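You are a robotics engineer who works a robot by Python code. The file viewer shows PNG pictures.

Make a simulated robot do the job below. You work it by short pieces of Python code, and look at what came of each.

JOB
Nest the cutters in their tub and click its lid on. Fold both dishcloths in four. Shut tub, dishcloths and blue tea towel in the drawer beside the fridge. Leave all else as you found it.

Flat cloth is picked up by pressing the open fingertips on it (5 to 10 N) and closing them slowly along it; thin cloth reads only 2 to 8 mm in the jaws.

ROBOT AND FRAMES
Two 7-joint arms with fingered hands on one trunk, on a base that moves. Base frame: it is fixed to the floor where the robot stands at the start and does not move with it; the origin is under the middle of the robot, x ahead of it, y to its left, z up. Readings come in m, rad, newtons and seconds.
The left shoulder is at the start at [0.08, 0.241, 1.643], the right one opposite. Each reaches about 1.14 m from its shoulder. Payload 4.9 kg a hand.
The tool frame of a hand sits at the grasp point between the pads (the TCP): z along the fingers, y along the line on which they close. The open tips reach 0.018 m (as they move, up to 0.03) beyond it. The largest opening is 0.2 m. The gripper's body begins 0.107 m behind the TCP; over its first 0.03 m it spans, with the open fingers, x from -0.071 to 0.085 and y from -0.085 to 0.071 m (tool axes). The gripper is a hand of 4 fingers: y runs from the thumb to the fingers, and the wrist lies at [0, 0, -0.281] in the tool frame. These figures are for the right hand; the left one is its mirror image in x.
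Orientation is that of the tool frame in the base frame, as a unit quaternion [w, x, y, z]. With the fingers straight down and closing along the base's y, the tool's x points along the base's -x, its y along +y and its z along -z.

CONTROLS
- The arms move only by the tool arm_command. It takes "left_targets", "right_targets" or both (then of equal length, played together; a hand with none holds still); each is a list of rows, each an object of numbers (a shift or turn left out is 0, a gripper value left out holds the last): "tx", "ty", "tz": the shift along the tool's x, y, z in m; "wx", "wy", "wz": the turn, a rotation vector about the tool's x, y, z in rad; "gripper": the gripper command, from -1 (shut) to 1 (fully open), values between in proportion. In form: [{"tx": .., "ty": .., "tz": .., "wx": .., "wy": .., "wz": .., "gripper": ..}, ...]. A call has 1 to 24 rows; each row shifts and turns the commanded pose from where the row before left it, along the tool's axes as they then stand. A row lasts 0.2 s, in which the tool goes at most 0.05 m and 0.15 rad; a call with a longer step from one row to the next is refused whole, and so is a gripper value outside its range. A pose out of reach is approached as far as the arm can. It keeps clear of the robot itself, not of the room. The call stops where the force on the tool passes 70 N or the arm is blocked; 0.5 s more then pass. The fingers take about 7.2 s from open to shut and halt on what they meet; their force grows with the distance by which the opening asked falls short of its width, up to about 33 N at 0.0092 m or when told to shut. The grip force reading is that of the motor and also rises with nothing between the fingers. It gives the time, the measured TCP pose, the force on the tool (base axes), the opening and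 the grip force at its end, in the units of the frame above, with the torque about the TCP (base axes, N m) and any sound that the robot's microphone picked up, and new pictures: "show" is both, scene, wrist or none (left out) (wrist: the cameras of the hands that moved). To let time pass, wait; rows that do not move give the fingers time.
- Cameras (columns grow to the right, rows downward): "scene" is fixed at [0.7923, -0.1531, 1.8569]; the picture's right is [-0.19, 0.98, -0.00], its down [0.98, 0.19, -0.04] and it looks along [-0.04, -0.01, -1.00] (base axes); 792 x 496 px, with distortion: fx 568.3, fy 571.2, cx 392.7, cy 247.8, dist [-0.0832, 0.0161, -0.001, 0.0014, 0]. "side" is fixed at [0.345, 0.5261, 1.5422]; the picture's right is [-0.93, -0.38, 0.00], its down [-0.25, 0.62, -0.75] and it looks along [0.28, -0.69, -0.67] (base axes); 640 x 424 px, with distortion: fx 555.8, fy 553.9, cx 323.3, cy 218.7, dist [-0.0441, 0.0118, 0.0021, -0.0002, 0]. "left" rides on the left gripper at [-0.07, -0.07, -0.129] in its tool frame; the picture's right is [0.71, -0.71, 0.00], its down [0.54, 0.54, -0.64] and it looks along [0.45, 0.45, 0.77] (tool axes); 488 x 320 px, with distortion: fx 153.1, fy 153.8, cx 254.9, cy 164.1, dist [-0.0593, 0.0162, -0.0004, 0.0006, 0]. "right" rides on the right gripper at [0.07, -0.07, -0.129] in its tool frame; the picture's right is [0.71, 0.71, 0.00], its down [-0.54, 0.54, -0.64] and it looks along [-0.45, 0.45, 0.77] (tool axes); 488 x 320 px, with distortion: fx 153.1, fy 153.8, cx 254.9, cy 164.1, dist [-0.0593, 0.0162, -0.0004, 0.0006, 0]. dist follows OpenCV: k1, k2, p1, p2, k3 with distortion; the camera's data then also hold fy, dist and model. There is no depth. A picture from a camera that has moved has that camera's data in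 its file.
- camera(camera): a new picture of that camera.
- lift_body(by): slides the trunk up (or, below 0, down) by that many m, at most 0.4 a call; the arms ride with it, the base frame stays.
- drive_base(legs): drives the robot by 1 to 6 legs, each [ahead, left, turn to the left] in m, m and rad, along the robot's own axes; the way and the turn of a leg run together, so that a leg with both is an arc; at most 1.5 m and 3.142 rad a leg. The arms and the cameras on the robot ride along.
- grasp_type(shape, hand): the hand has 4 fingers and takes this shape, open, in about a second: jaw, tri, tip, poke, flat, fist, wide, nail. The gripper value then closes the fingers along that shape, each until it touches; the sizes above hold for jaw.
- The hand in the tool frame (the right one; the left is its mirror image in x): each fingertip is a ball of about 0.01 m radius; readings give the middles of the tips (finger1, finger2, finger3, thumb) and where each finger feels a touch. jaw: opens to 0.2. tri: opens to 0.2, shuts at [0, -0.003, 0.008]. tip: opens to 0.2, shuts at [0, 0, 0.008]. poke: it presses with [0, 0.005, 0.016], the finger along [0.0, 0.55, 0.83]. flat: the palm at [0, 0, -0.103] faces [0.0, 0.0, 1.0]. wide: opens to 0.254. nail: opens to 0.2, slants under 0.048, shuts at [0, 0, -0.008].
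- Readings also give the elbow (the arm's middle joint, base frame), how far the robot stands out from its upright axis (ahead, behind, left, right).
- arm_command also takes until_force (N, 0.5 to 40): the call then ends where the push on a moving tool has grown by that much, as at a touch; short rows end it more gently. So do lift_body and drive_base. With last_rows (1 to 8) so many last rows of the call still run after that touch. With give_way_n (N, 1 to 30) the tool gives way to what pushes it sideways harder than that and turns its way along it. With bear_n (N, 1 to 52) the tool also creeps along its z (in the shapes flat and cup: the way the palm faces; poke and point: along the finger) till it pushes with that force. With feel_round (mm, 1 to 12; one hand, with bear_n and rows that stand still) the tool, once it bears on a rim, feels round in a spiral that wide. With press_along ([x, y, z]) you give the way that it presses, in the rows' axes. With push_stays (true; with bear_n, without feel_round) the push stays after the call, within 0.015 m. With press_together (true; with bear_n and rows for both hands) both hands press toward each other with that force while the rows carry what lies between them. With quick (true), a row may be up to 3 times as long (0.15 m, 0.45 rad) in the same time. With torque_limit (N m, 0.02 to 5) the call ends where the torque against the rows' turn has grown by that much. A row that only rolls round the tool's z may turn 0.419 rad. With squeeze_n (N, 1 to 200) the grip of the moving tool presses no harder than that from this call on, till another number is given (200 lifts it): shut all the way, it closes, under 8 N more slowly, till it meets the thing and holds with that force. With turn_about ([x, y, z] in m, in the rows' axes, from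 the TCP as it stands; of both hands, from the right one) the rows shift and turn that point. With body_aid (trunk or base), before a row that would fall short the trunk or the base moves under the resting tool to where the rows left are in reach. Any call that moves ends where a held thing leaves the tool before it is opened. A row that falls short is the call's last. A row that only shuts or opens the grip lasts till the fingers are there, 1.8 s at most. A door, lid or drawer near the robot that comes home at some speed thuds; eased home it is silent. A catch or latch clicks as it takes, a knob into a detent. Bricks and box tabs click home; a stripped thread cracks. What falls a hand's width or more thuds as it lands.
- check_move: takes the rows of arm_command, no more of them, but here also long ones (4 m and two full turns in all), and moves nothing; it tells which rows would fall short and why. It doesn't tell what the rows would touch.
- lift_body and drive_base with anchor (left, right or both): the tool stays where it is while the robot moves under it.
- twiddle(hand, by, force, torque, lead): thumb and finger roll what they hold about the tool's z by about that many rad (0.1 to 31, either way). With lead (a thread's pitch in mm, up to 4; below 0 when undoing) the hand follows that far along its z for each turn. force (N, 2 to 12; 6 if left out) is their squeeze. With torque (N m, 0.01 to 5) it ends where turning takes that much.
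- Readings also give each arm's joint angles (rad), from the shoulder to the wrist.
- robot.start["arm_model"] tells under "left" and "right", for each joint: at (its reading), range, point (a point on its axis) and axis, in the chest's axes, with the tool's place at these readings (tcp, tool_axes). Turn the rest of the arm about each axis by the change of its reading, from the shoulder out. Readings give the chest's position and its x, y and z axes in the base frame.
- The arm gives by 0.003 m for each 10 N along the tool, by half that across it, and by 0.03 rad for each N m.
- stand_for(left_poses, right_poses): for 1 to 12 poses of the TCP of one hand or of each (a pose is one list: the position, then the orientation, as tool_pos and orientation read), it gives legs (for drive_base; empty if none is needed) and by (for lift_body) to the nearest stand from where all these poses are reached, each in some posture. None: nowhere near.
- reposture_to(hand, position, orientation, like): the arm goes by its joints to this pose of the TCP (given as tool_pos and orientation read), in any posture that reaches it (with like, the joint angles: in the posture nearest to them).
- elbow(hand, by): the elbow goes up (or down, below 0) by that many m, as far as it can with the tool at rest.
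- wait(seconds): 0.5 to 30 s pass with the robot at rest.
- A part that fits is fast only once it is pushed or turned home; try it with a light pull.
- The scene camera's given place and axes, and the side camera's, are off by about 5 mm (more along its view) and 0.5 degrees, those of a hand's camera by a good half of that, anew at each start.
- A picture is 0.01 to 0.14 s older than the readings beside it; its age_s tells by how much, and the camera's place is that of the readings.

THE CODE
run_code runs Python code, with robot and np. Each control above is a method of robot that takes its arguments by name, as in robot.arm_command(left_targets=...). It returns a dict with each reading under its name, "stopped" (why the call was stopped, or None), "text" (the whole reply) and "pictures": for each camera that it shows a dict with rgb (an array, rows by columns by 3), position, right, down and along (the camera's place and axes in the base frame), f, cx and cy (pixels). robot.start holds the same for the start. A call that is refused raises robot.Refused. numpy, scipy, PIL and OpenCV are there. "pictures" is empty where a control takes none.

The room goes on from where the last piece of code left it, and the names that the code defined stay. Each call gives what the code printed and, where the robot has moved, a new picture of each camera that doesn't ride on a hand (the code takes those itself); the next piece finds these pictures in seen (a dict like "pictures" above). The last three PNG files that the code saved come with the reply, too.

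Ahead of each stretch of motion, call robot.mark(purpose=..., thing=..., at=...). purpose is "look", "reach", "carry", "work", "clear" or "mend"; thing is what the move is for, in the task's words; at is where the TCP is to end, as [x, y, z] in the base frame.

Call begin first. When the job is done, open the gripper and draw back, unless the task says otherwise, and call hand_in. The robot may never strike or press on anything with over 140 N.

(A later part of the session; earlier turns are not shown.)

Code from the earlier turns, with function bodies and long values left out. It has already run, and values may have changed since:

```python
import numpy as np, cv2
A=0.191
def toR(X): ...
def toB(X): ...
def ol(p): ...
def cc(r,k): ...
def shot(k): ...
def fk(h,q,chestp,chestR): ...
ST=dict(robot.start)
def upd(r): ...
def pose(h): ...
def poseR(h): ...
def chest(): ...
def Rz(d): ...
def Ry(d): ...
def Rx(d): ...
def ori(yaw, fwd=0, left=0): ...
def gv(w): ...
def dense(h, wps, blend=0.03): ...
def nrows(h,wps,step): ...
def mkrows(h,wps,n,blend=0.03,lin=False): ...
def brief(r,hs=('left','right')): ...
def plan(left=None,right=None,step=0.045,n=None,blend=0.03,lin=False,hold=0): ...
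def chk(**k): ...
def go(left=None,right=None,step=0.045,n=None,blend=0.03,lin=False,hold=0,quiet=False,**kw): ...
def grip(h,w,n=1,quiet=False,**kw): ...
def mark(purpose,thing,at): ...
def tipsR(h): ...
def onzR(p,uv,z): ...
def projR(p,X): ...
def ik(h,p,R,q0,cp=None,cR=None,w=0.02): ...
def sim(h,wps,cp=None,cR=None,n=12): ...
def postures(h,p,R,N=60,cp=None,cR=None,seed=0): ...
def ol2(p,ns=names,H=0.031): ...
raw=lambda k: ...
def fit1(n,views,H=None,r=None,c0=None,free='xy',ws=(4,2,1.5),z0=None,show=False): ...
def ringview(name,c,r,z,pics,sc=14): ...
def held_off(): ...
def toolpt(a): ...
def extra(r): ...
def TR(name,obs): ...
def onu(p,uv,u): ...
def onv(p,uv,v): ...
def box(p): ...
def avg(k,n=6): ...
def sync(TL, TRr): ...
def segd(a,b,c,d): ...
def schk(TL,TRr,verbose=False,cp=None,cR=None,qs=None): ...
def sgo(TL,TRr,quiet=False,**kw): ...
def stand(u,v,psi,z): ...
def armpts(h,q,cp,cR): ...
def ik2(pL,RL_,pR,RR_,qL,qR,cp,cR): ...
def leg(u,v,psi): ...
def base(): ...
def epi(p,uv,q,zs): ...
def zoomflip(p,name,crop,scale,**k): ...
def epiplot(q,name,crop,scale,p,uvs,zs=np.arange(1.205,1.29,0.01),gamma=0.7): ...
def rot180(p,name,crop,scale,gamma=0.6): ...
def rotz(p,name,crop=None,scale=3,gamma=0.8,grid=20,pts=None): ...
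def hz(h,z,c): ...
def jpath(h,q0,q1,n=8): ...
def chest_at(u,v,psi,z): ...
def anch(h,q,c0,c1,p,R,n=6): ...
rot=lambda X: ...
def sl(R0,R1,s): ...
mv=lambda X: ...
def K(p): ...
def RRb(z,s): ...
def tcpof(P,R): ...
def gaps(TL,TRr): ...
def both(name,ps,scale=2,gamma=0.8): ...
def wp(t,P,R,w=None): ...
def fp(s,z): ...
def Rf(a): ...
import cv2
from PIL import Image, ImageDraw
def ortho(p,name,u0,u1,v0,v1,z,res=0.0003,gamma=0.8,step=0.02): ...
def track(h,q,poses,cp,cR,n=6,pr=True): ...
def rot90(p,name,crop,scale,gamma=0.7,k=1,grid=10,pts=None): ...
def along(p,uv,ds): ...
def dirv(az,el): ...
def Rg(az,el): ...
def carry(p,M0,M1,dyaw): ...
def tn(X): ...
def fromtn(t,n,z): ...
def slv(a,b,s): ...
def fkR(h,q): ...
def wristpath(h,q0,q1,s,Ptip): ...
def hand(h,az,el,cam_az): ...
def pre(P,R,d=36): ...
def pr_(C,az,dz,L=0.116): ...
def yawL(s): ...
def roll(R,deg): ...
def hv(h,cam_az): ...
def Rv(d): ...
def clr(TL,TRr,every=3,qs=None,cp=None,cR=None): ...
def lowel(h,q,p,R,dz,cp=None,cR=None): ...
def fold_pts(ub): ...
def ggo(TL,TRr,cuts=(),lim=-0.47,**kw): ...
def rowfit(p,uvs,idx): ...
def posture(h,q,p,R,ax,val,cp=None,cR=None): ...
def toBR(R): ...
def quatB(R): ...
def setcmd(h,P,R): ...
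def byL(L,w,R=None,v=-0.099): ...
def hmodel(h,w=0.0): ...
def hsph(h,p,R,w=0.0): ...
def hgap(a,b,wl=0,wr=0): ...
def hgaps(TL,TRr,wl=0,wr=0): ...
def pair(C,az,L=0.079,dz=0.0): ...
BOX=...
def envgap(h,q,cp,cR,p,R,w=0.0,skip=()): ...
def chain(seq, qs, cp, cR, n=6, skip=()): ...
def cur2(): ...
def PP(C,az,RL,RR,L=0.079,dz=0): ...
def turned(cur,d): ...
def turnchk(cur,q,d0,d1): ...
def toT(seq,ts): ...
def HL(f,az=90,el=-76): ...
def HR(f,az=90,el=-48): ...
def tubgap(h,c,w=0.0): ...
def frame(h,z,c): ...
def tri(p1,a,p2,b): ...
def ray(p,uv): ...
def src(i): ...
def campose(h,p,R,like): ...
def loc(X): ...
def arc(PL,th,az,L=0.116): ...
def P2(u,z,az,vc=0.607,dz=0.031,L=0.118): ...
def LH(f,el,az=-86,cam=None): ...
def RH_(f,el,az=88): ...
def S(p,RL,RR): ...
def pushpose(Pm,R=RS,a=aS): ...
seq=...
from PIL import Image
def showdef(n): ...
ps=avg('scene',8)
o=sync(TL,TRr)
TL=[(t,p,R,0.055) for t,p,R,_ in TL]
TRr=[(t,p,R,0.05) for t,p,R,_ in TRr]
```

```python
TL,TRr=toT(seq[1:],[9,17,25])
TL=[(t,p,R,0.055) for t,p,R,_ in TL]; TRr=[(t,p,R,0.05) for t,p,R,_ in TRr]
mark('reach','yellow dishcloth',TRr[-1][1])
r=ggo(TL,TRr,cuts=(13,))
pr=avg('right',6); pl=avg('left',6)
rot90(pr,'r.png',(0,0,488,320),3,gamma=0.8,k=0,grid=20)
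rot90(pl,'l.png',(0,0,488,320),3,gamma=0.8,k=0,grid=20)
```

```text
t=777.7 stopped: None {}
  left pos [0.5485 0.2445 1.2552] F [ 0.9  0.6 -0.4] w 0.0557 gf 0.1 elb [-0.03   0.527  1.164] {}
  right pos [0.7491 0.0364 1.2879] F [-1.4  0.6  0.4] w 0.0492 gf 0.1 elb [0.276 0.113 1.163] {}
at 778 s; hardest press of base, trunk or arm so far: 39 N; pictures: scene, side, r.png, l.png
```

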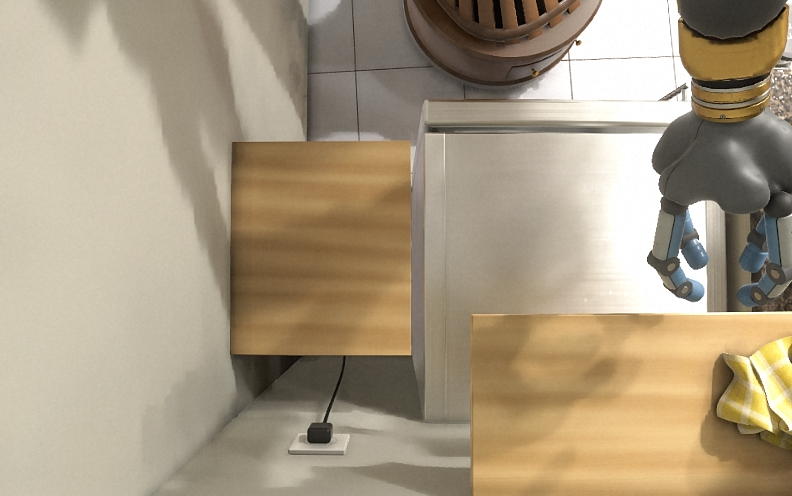

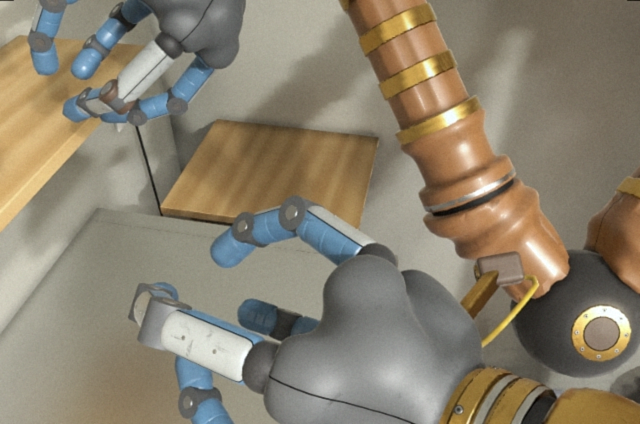

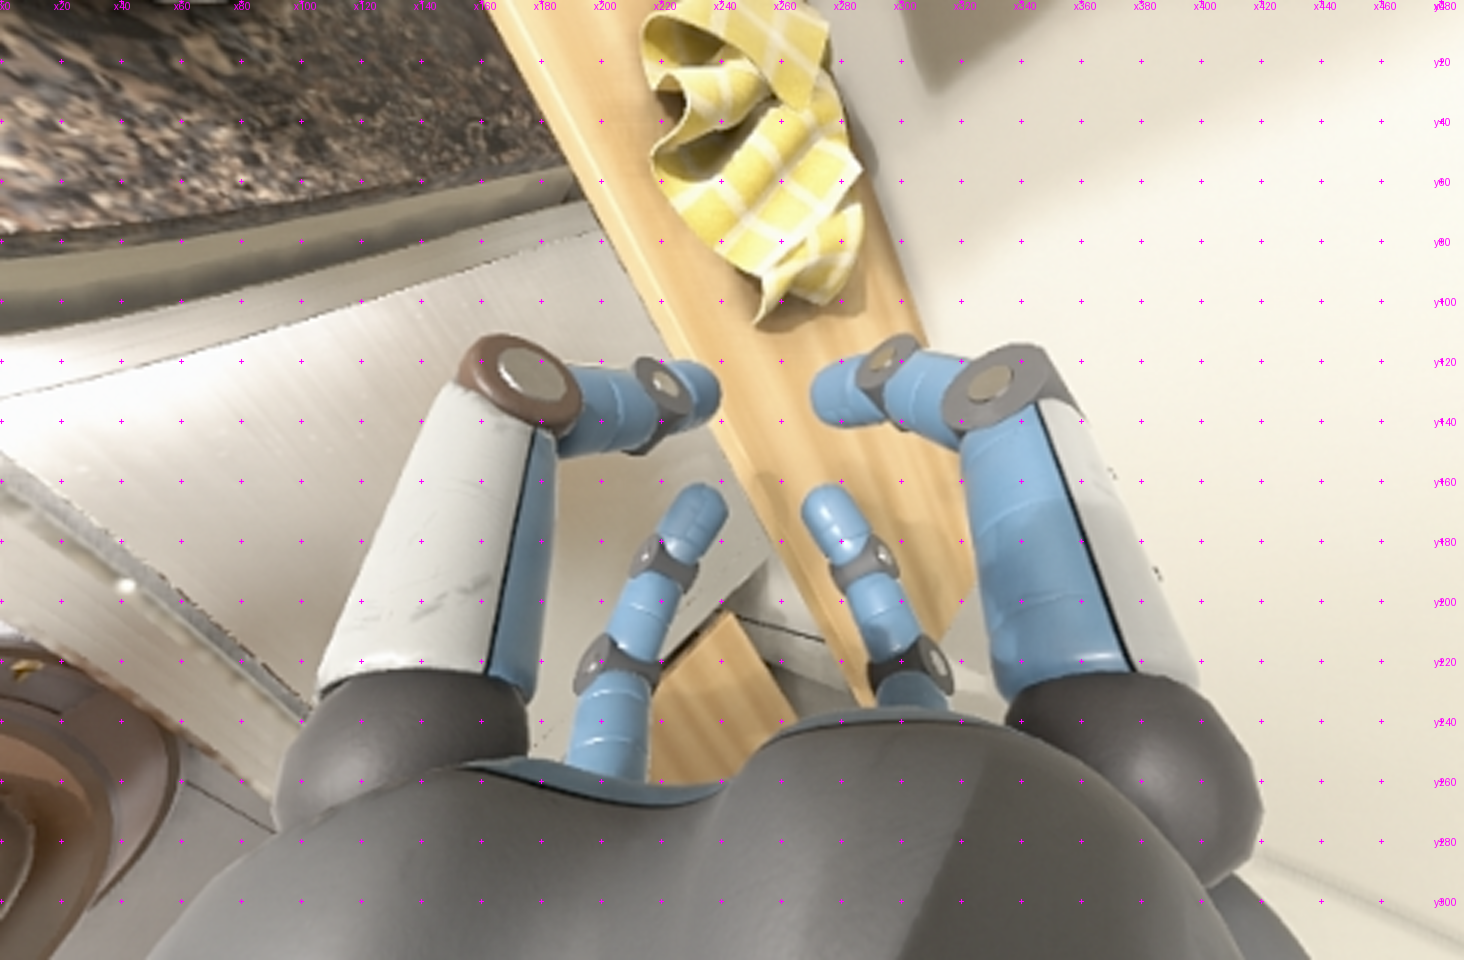

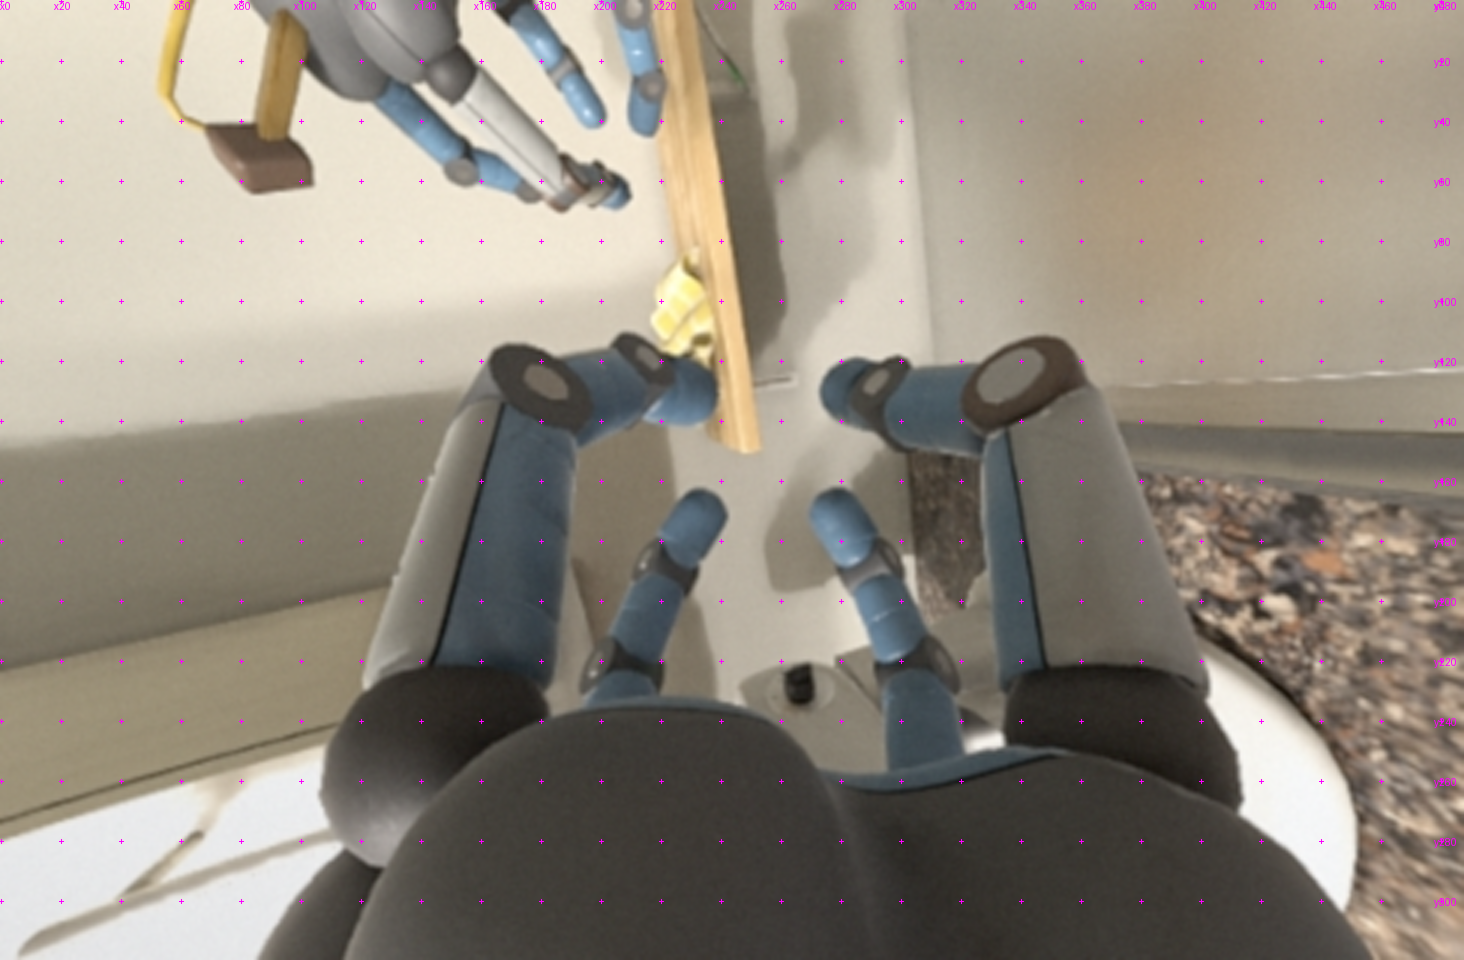

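```python
ps=avg('scene',8)
rot90(pr,'r.png',(200,0,300,115),10,gamma=1.6,k=0,grid=10)
rot90(pl,'l.png',(205,72,250,130),16,gamma=1.6,k=3,grid=10)
rot90(ps,'y1.png',(700,320,792,460),8,gamma=1.0,k=2)
```

```text
at 778 s; hardest press of base, trunk or arm so far: 39 N; pictures: r.png, l.png, y1.png
```

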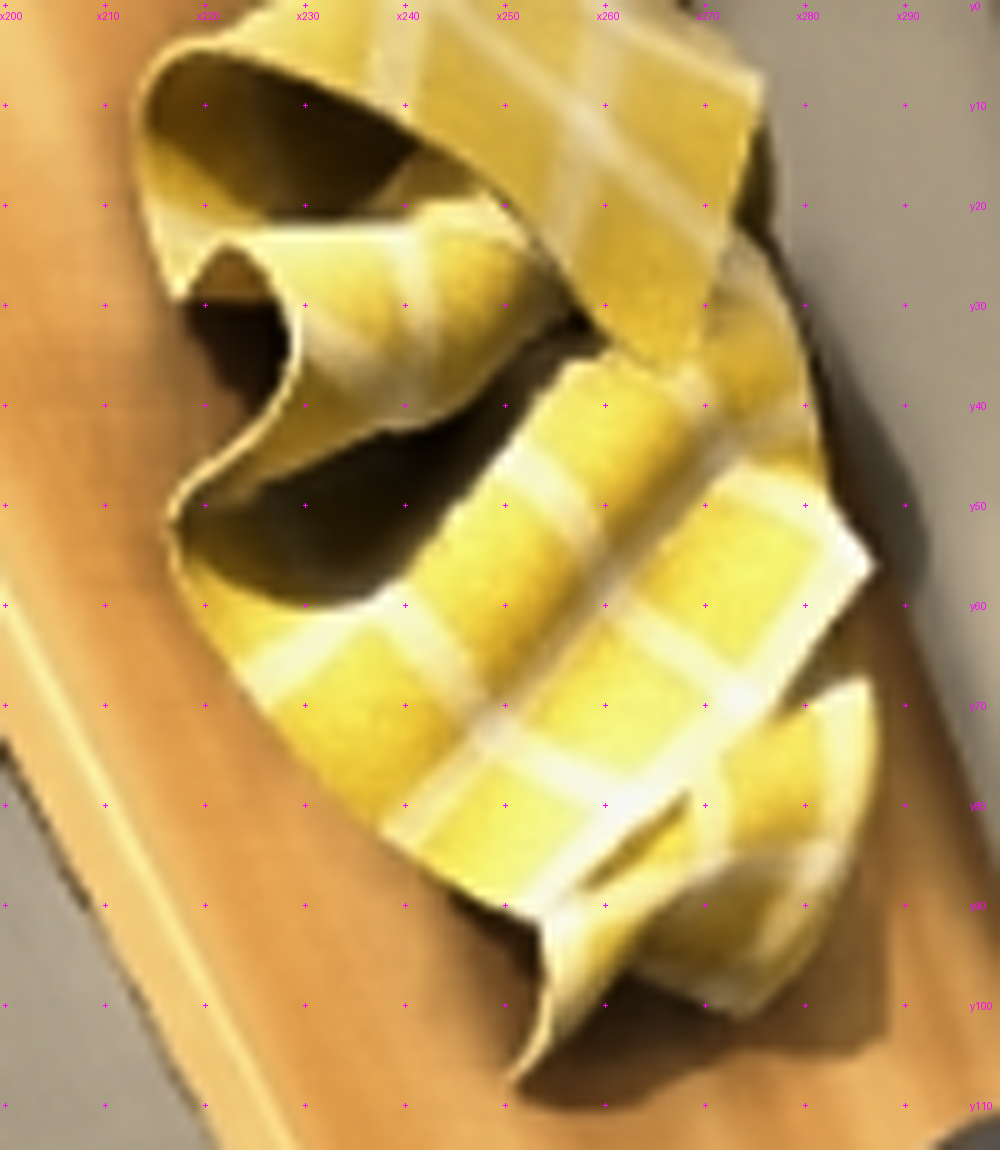

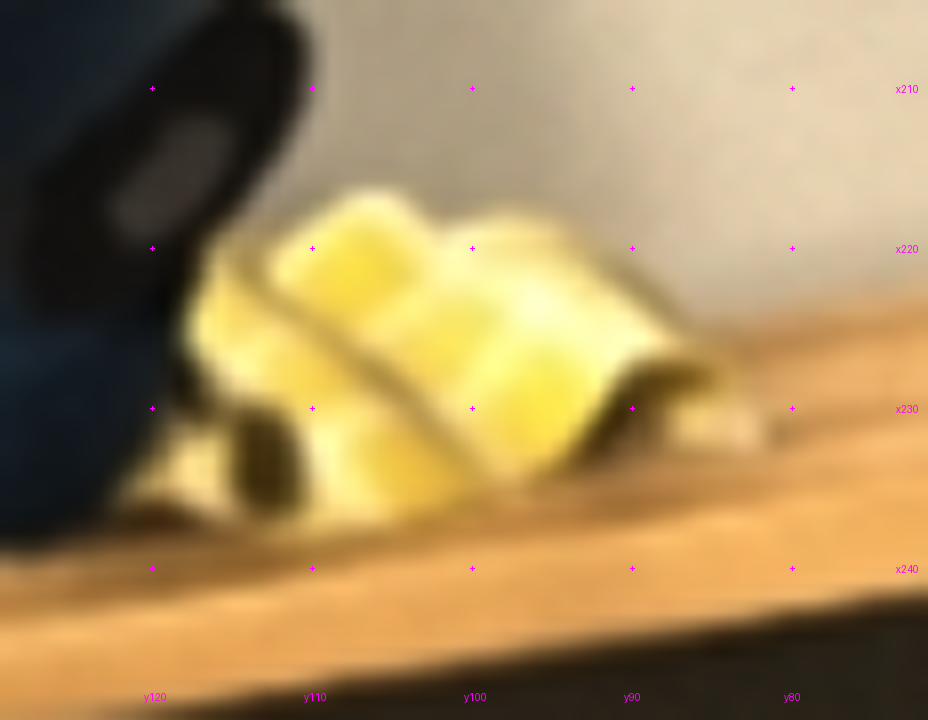

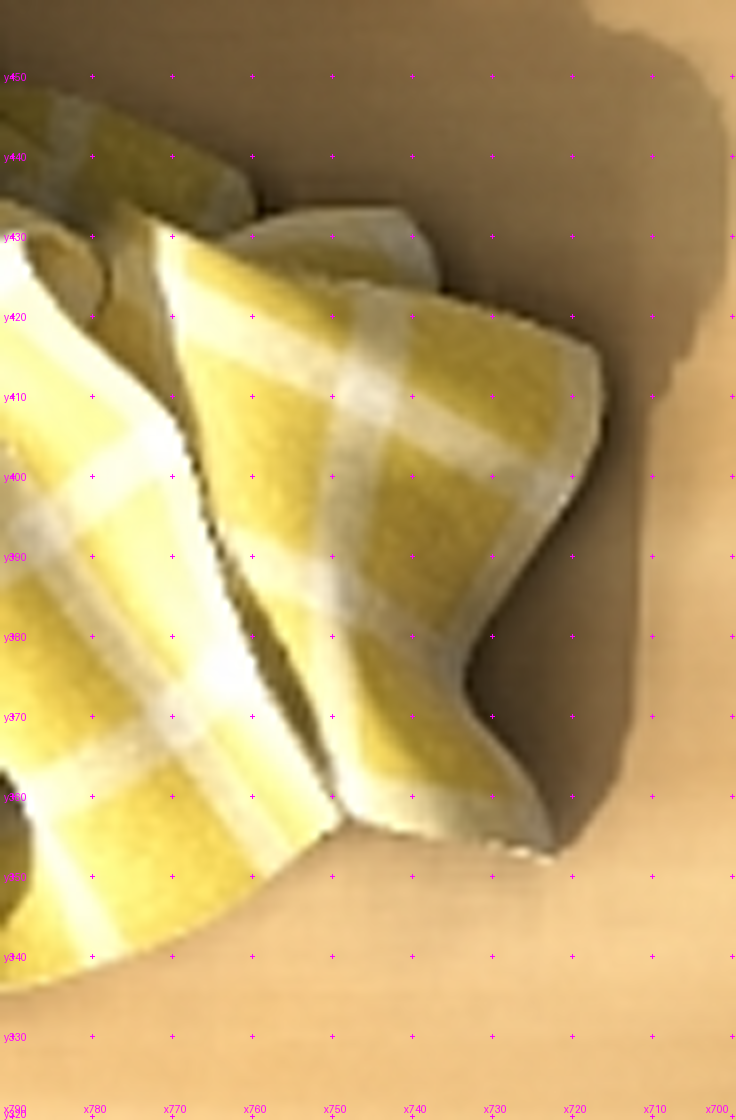

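```python
for nm,px in dict(A=(251,107),s2=(225,69),s3=(217,52),t=(217,29),t2=(213,12),s1=(238,83)).items():
    print(nm,np.round(onzR(pr,px,1.210),3),np.round(onzR(pr,px,1.225),3))
print('B',tri(pr,(253.5,91.5),ps,(749,357)))
print('A',tri(pr,(251,107.5),ps,(722.5,352.5)))
print('s1',tri(pr,(238.5,83),ps,(757,351)))
print('s2',tri(pr,(225,69.5),ps,(779,339)))
print('r1',tri(pr,(262,80),ps,(762,377)))
print('r2',tri(pr,(274,69),ps,(771,405)))
print('r3',tri(pr,(286,56),ps,(790,430)))
print('x11',tri(pr,(249,72),ps,(770,370)))
print(toR(pr['position']),toR(pl['position']))
# rectified view on the shelf plane
def rect(p,z,u0,u1,v0,v1,s=4000,name='rect.png',gamma=1.4):
    us=np.arange(u1,u0,-1/s); vs=np.arange(v1,v0,-1/s)
    U,V=np.meshgrid(us,vs,indexing='ij'); X=np.c_[U.ravel(),V.ravel(),np.full(U.size,z)]
    c,s_=np.cos(A),np.sin(A); XB=np.c_[c*X[:,0]-s_*X[:,1],s_*X[:,0]+c*X[:,1],X[:,2]]
    print(np.allclose(XB[0],toB(X[0])))
    Rm=np.array([p['right'],p['down'],p['along']]); C=(XB-np.array(p['position']))@Rm.T
    Km=np.array([[p['f'],0,p['cx']],[0,p.get('fy',p['f']),p['cy']],[0,0,1.]])
    uv=cv2.projectPoints(C,np.zeros(3),np.zeros(3),Km,np.array(p['dist'],float))[0].reshape(*U.shape,2).astype(np.float32)
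    im=cv2.remap(np.asarray(p['rgb']).astype(np.float32),uv[...,0],uv[...,1],cv2.INTER_CUBIC)
    I=Image.fromarray((np.clip(im/255,0,1)**gamma*255).astype(np.uint8)); D=ImageDraw.Draw(I)
    for u in np.arange(np.ceil(u0*50)/50,u1,0.02):
        for v in np.arange(np.ceil(v0*50)/50,v1,0.02):
            a,b=(v1-v)*s,(u1-u)*s; D.line([a-2,b,a+2,b],fill=(255,0,255)); D.line([a,b-2,a,b+2],fill=(255,0,255))
        D.text((2,(u1-u)*s),'%.2f'%u,fill=(255,0,255))
    for v in np.arange(np.ceil(v0*50)/50,v1,0.02): D.text(((v1-v)*s,2),'%.2f'%v,fill=(255,0,255))
    I.save(name)
print('rect' in globals(), list(pr.keys()))
rect(pr,1.21,0.78,1.02,0.04,0.36)
```

```text
A [0.849 0.082 1.21 ] [0.835 0.082 1.225]
s2 [0.833 0.149 1.21 ] [0.82  0.144 1.225]
s3 [0.834 0.174 1.21 ] [0.821 0.167 1.225]
t [0.854 0.204 1.21 ] [0.839 0.195 1.225]
t2 [0.861 0.227 1.21 ] [0.846 0.216 1.225]
s1 [0.845 0.124 1.21 ] [0.831 0.121 1.225]
B (array([0.8488, 0.1005, 1.2296]), 0.0007)
A (array([0.8463, 0.0805, 1.2111]), 0.0016)
s1 (array([0.8453, 0.123 , 1.2103]), 0.0012)
s2 (array([0.8311, 0.1476, 1.2127]), 0.001)
r1 (array([0.87  , 0.1107, 1.2368]), 0.0002)
r2 (array([0.9004, 0.1181, 1.2432]), 0.0015)
r3 (array([0.9239, 0.1285, 1.2584]), 0.0005)
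x11 (array([0.8654, 0.1308, 1.2222]), 0.0009)
[0.6596 0.0839 1.4115] [0.3949 0.2154 1.294 ]
True ['position', 'right', 'down', 'along', 'f', 'cx', 'cy', 'fy', 'dist', 'model', 'age_s', 'rgb']
True
at 778 s; hardest press of base, trunk or arm so far: 39 N; pictures: rect.png
```

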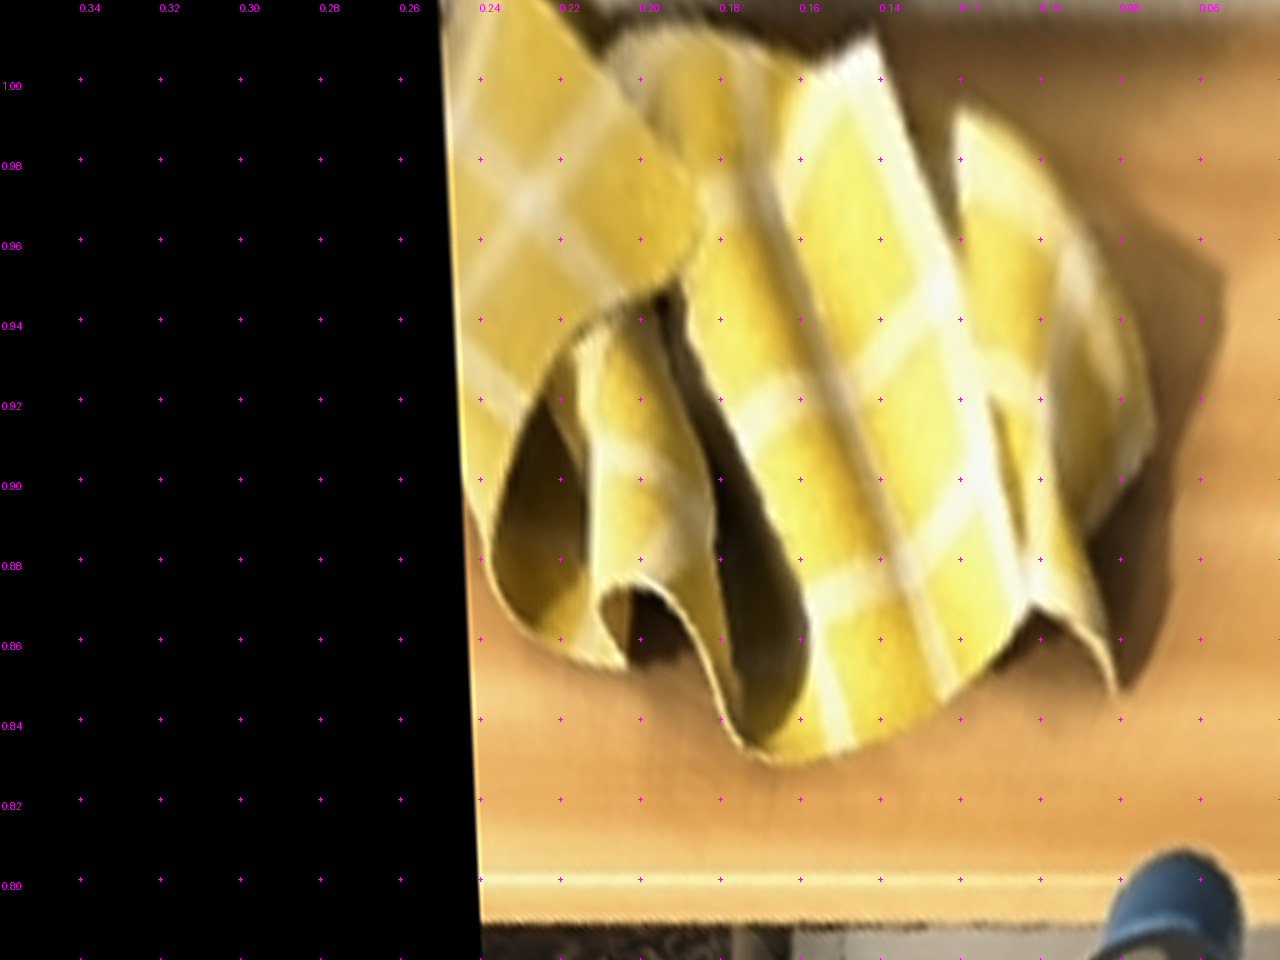

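```python
upd(robot.wait(seconds=0.5)) if False else None
print(poseR('right')[0],poseR('left')[0])
Ra=frame('right',dirv(15,-26),dirv(105,65))
TRr=[wp(7,(0.775,0.165,1.262),Ra,0.04)]
schk(None,TRr,verbose=3)
print(hgaps(None,TRr,0.055,0.045))
q=chain([cur2(),(cur2()[0],(np.array((0.775,0.165,1.262)),Ra)),(cur2()[0],(np.array((0.865,0.205,1.228)),Ra))],{h:np.array(ST[h+'_joint angles']) for h in ('left','right')},*chest())
pc=campose('right',tcpof((0.775,0.165,1.262),Ra),Ra,pr)
for X in [(0.849,0.10,1.23),(0.835,0.175,1.215),(0.85,0.195,1.235),(0.854,0.204,1.21),(0.85,0.23,1.245),(0.9,0.2,1.26)]: print(X,np.round(projR(pc,X),0))
```

```text
[0.7491 0.0364 1.2879] [0.5485 0.2445 1.2552]
right 7 max step 0.027 0.104
['every row is in reach']
3  [0.76 0.09 1.28] [-0.5  0.7  1.   2.1 -0.2 -1.5  1.1] 0.00 el [0.24 0.14 1.16] |
6  [0.76 0.16 1.27] [-0.7  0.7  1.1  2.1 -0.3 -1.3  1.4] 0.00 el [0.19 0.16 1.16] |
7  [0.77 0.16 1.27] [-0.7  0.7  1.1  2.1 -0.3 -1.2  1.4] 0.00 el [0.18 0.17 1.16] |
[0.153, 0.139, 0.12, 0.101, 0.087, 0.072, 0.066]
[0.66 0.14 1.27] hg 0.180 | l [ 0.4  0.8 -1.2  1.9  0.8 -0.8  0.8] e0.00 el[-0.03  0.53  1.16] (0.081, 'mixer') | r [-0.3  0.7  1.   2.2 -0.2 -1.7  0.9] e0.00 el[0.28 0.11 1.16] (0.071, 'shelf')
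[0.67 0.2  1.26] hg 0.080 | l [ 0.4  0.8 -1.2  1.9  0.8 -0.8  0.8] e0.00 el[-0.03  0.53  1.16] (0.081, 'mixer') | r [-0.7  0.7  1.1  2.1 -0.3 -1.2  1.4] e0.00 el[0.18 0.17 1.16] (0.044, 'shelf')
[0.71 0.22 1.24] hg 0.074 | l [ 0.4  0.8 -1.2  1.9  0.8 -0.8  0.8] e0.00 el[-0.03  0.53  1.16] (0.081, 'mixer') | r [-0.5  0.8  1.1  1.7 -0.3 -1.   1.4] e0.00 el[0.23 0.17 1.19] (-0.011, 'shelf')
(0.849, 0.1, 1.23) [298. 151.]
(0.835, 0.175, 1.215) [253. 133.]
(0.85, 0.195, 1.235) [252. 111.]
(0.854, 0.204, 1.21) [242. 116.]
(0.85, 0.23, 1.245) [235.  91.]
(0.9, 0.2, 1.26) [271.  80.]
at 778 s; hardest press of base, trunk or arm so far: 39 N; pictures: scene, side
```

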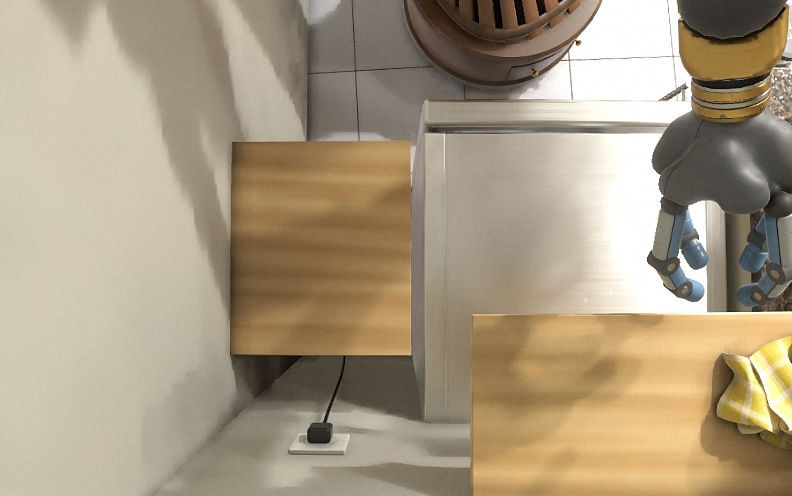

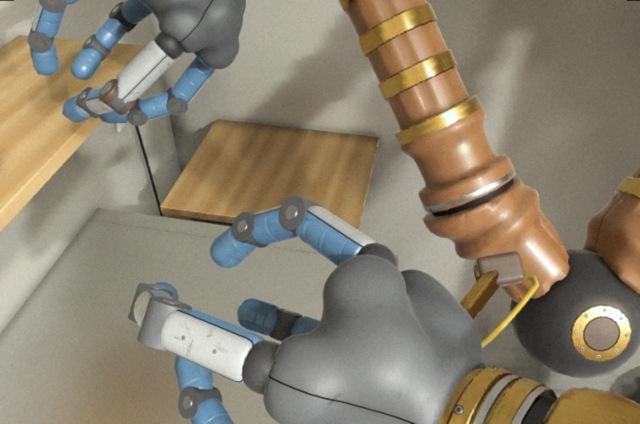

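```python
Ra=frame('right',dirv(14,-36),dirv(104,72))
TRr=[wp(7,(0.782,0.175,1.265),Ra,0.04)]
schk(None,TRr,verbose=7); print(hgaps(None,TRr,0.055,0.045))
pr0,pl0=pr,pl
mark('reach','yellow dishcloth',TRr[-1][1])
r=ggo(None,TRr)
pr=avg('right',8); pl=avg('left',4)
rot90(pr,'r.png',(195,35,325,160),8,gamma=1.6,k=0,grid=10)
rect(pr,1.21,0.79,1.02,0.04,0.30)
```

```text
right 7 max step 0.03 0.123
['every row is in reach']
7  [0.77 0.17 1.27] [-0.6  0.9  1.   2.  -0.5 -1.4  1.5] 0.00 el [0.22 0.2  1.2 ] |
[0.153, 0.14, 0.125, 0.111, 0.087, 0.074, 0.07]
t=780.5 stopped: None {}
  right pos [0.773  0.1729 1.2728] F [-0.4 -0.7  0. ] w 0.0397 gf 0.1 elb [0.228 0.165 1.179] {}
True
at 781 s; hardest press of base, trunk or arm so far: 39 N; pictures: scene, side, r.png, rect.png
```

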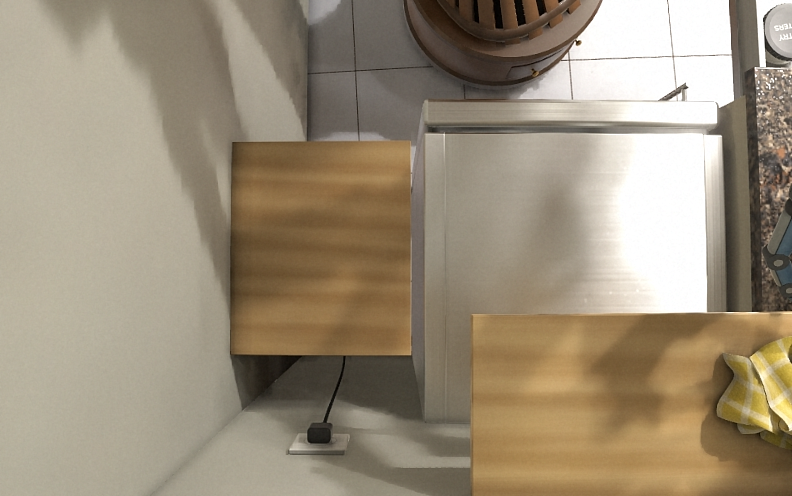

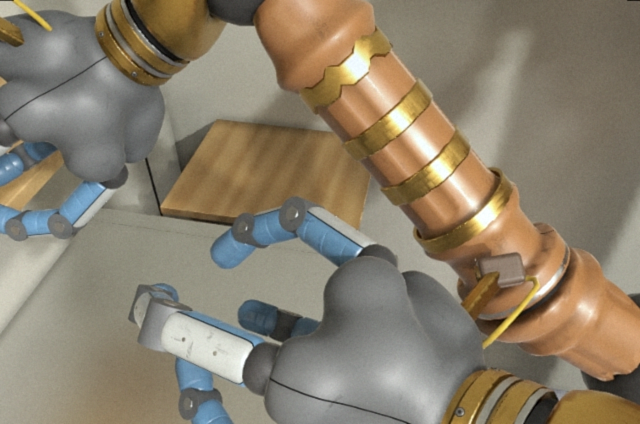

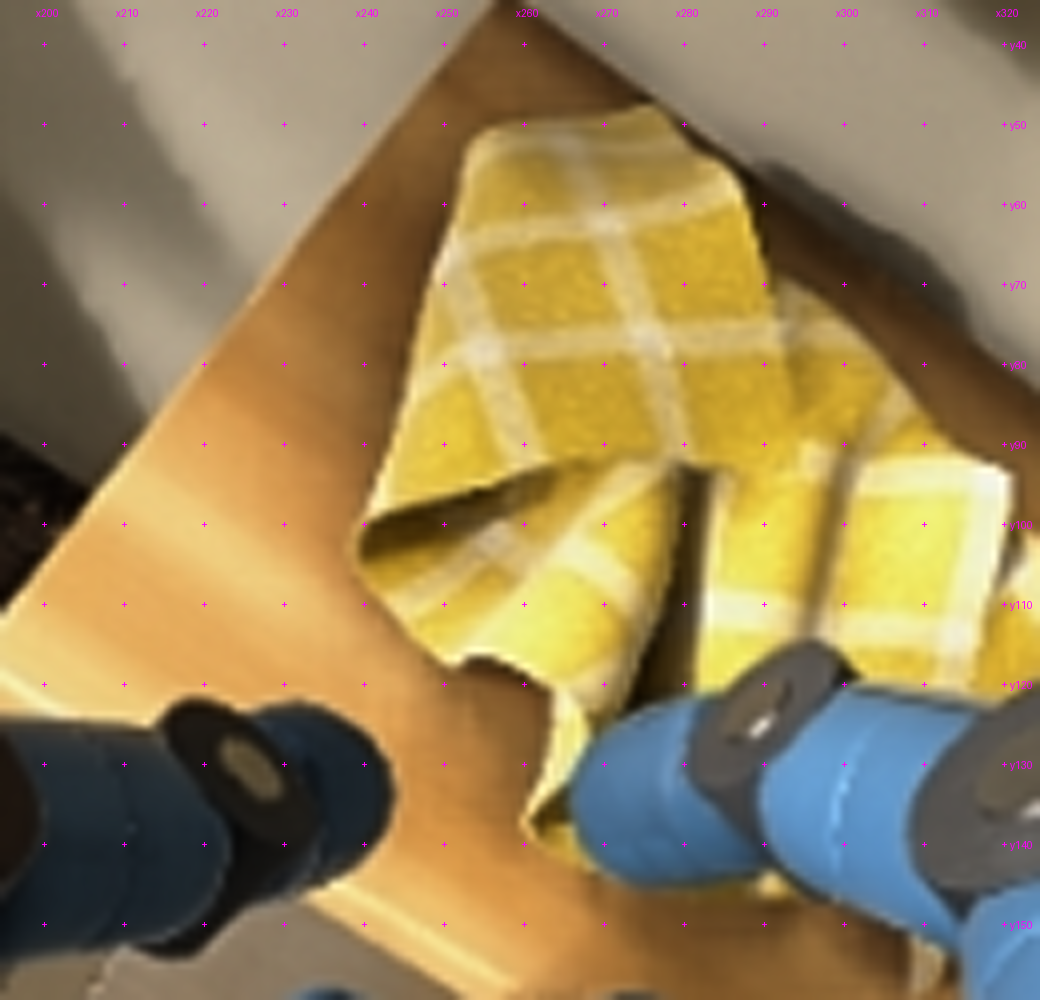

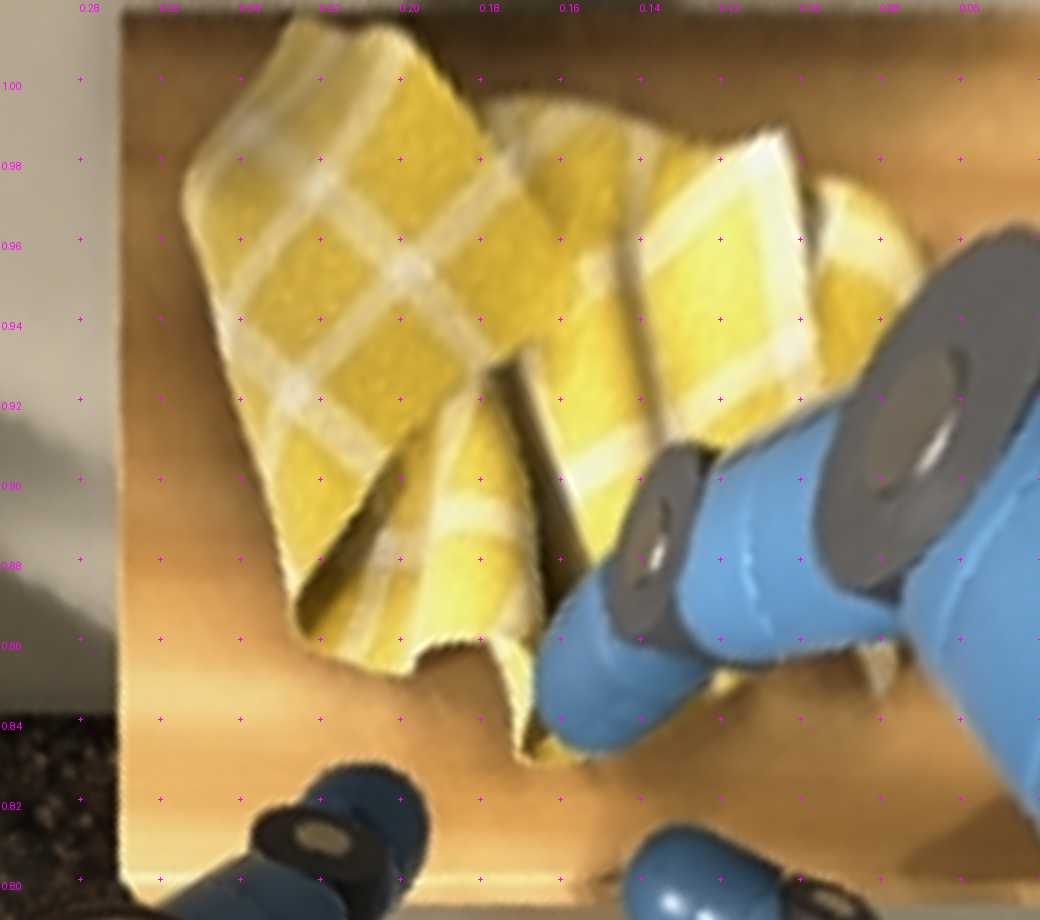

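```python
for nm,(a,b) in dict(s5=((222,24),(254,116.3)),s4=((229.5,33),(265,121)),s5c1=((241,22),(265,102)),s4c1=((241,40),(275,110)),s5c2=((248.5,20),(277,92)),foot=((217,29),(251,117.7)),s3=((217,51),(260,138)),s6=((215,21),(245,111)),s8=((238,10),(260.5,93)),s9=((255,25),(279.5,92)),r3=((286,56),(320,94)),x89=((258,11),(275.5,77))).items():
    print(nm,*tri(pr0,a,pr,b))
rot90(pr,'r.png',(232,84,292,144),16,gamma=2.2,k=0,grid=5)
rot90(pr0,'r0.png',(208,0,268,60),16,gamma=2.2,k=0,grid=5)
```

```text
s5 [0.8411 0.1949 1.235 ] 0.0014
s4 [0.8394 0.1789 1.2424] 0.0012
s5c1 [0.8675 0.1913 1.2427] 0.0043
s4c1 [0.8702 0.1738 1.2319] 0.0034
s5c2 [0.8775 0.1864 1.254 ] 0.0059
foot [0.8447 0.1981 1.2201] 0.0012
s3 [0.8258 0.1709 1.2193] 0.0014
s6 [0.8516 0.211  1.2161] 0.0011
s8 [0.8705 0.2041 1.246 ] 0.0002
s9 [0.8882 0.1819 1.2499] 0.0001
r3 [0.9215 0.1279 1.2598] 0.0003
x89 [0.9027 0.1979 1.2536] 0.0005
at 781 s; hardest press of base, trunk or arm so far: 39 N; pictures: r.png, r0.png
```

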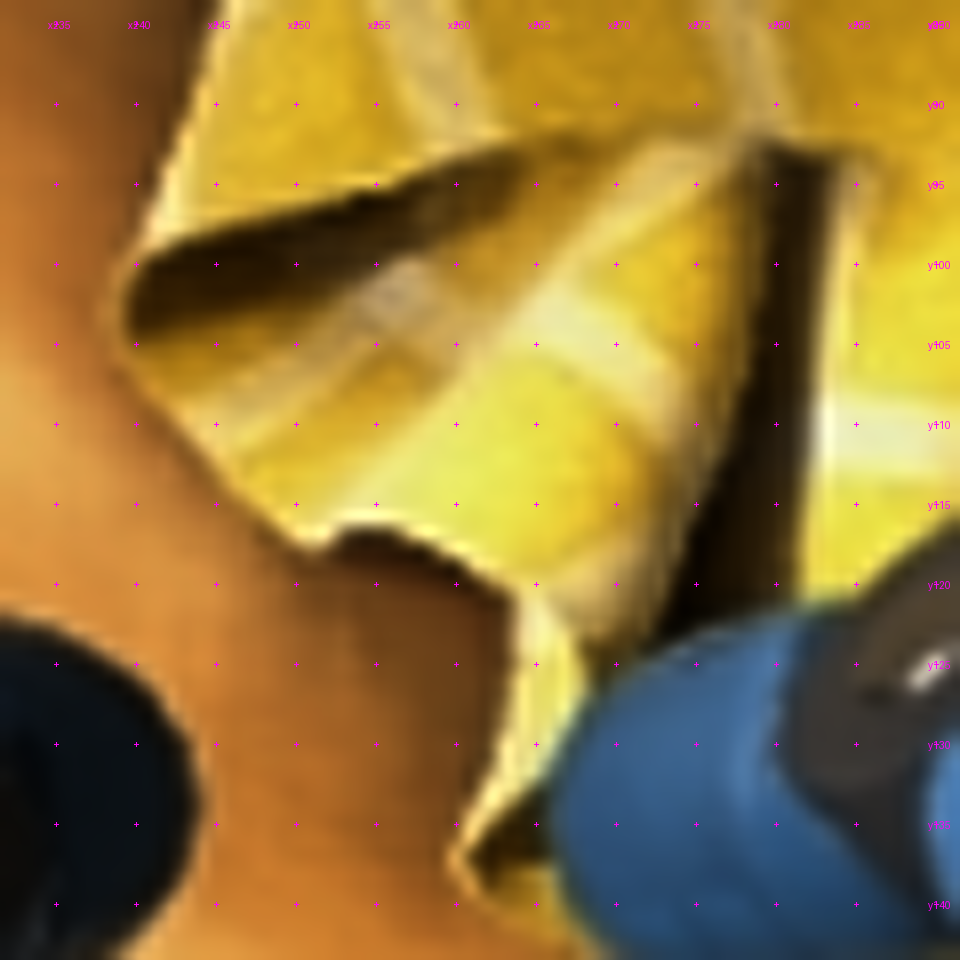

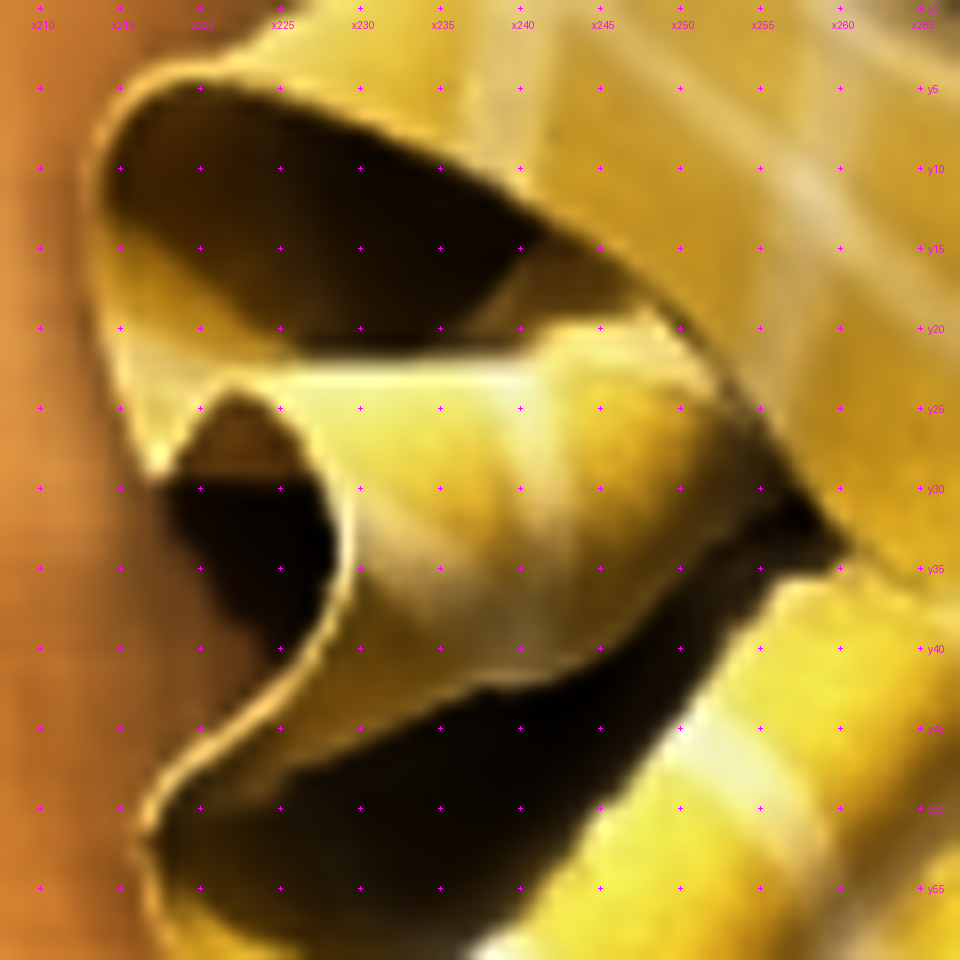

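```python
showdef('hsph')
print(tipsR('right'))
p,R=poseR('right')
for k,v in (tipsR('right').items() if isinstance(tipsR('right'),dict) else enumerate(tipsR('right'))): print(k,np.round(R.T@(np.array(v)-p),4))
print('s7',tri(pr0,(222,3),pr,(241,98)),'loop',tri(pr0,(213.5,12),pr,(239,104)))
# shelf front edge in the two pictures, for its height
for px in [(206,109),(200,117.5),(235,147.5),(255,158)]: print(px,np.round(onzR(pr,px,1.207),4))
for px in [(200,72),(210,95),(220,113)]: print(px,np.round(onzR(pr0,px,1.207),4))
rot90(pl,'l.png',(170,60,270,160),9,gamma=1.2,k=3,grid=10)
```

```text
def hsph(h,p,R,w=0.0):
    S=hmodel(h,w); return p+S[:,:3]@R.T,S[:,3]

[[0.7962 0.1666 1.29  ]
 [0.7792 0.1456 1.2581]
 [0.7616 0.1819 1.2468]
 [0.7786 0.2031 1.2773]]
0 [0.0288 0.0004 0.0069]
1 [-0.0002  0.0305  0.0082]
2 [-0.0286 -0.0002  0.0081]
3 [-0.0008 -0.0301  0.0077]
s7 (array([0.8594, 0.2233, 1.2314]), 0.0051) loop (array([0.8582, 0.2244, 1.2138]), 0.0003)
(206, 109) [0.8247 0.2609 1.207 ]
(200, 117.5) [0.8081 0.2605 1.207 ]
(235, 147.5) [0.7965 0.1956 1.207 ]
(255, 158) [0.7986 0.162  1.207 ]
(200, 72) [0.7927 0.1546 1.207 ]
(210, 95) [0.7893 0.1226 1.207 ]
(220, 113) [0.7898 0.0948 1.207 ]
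at 781 s; hardest press of base, trunk or arm so far: 39 N; pictures: l.png
```

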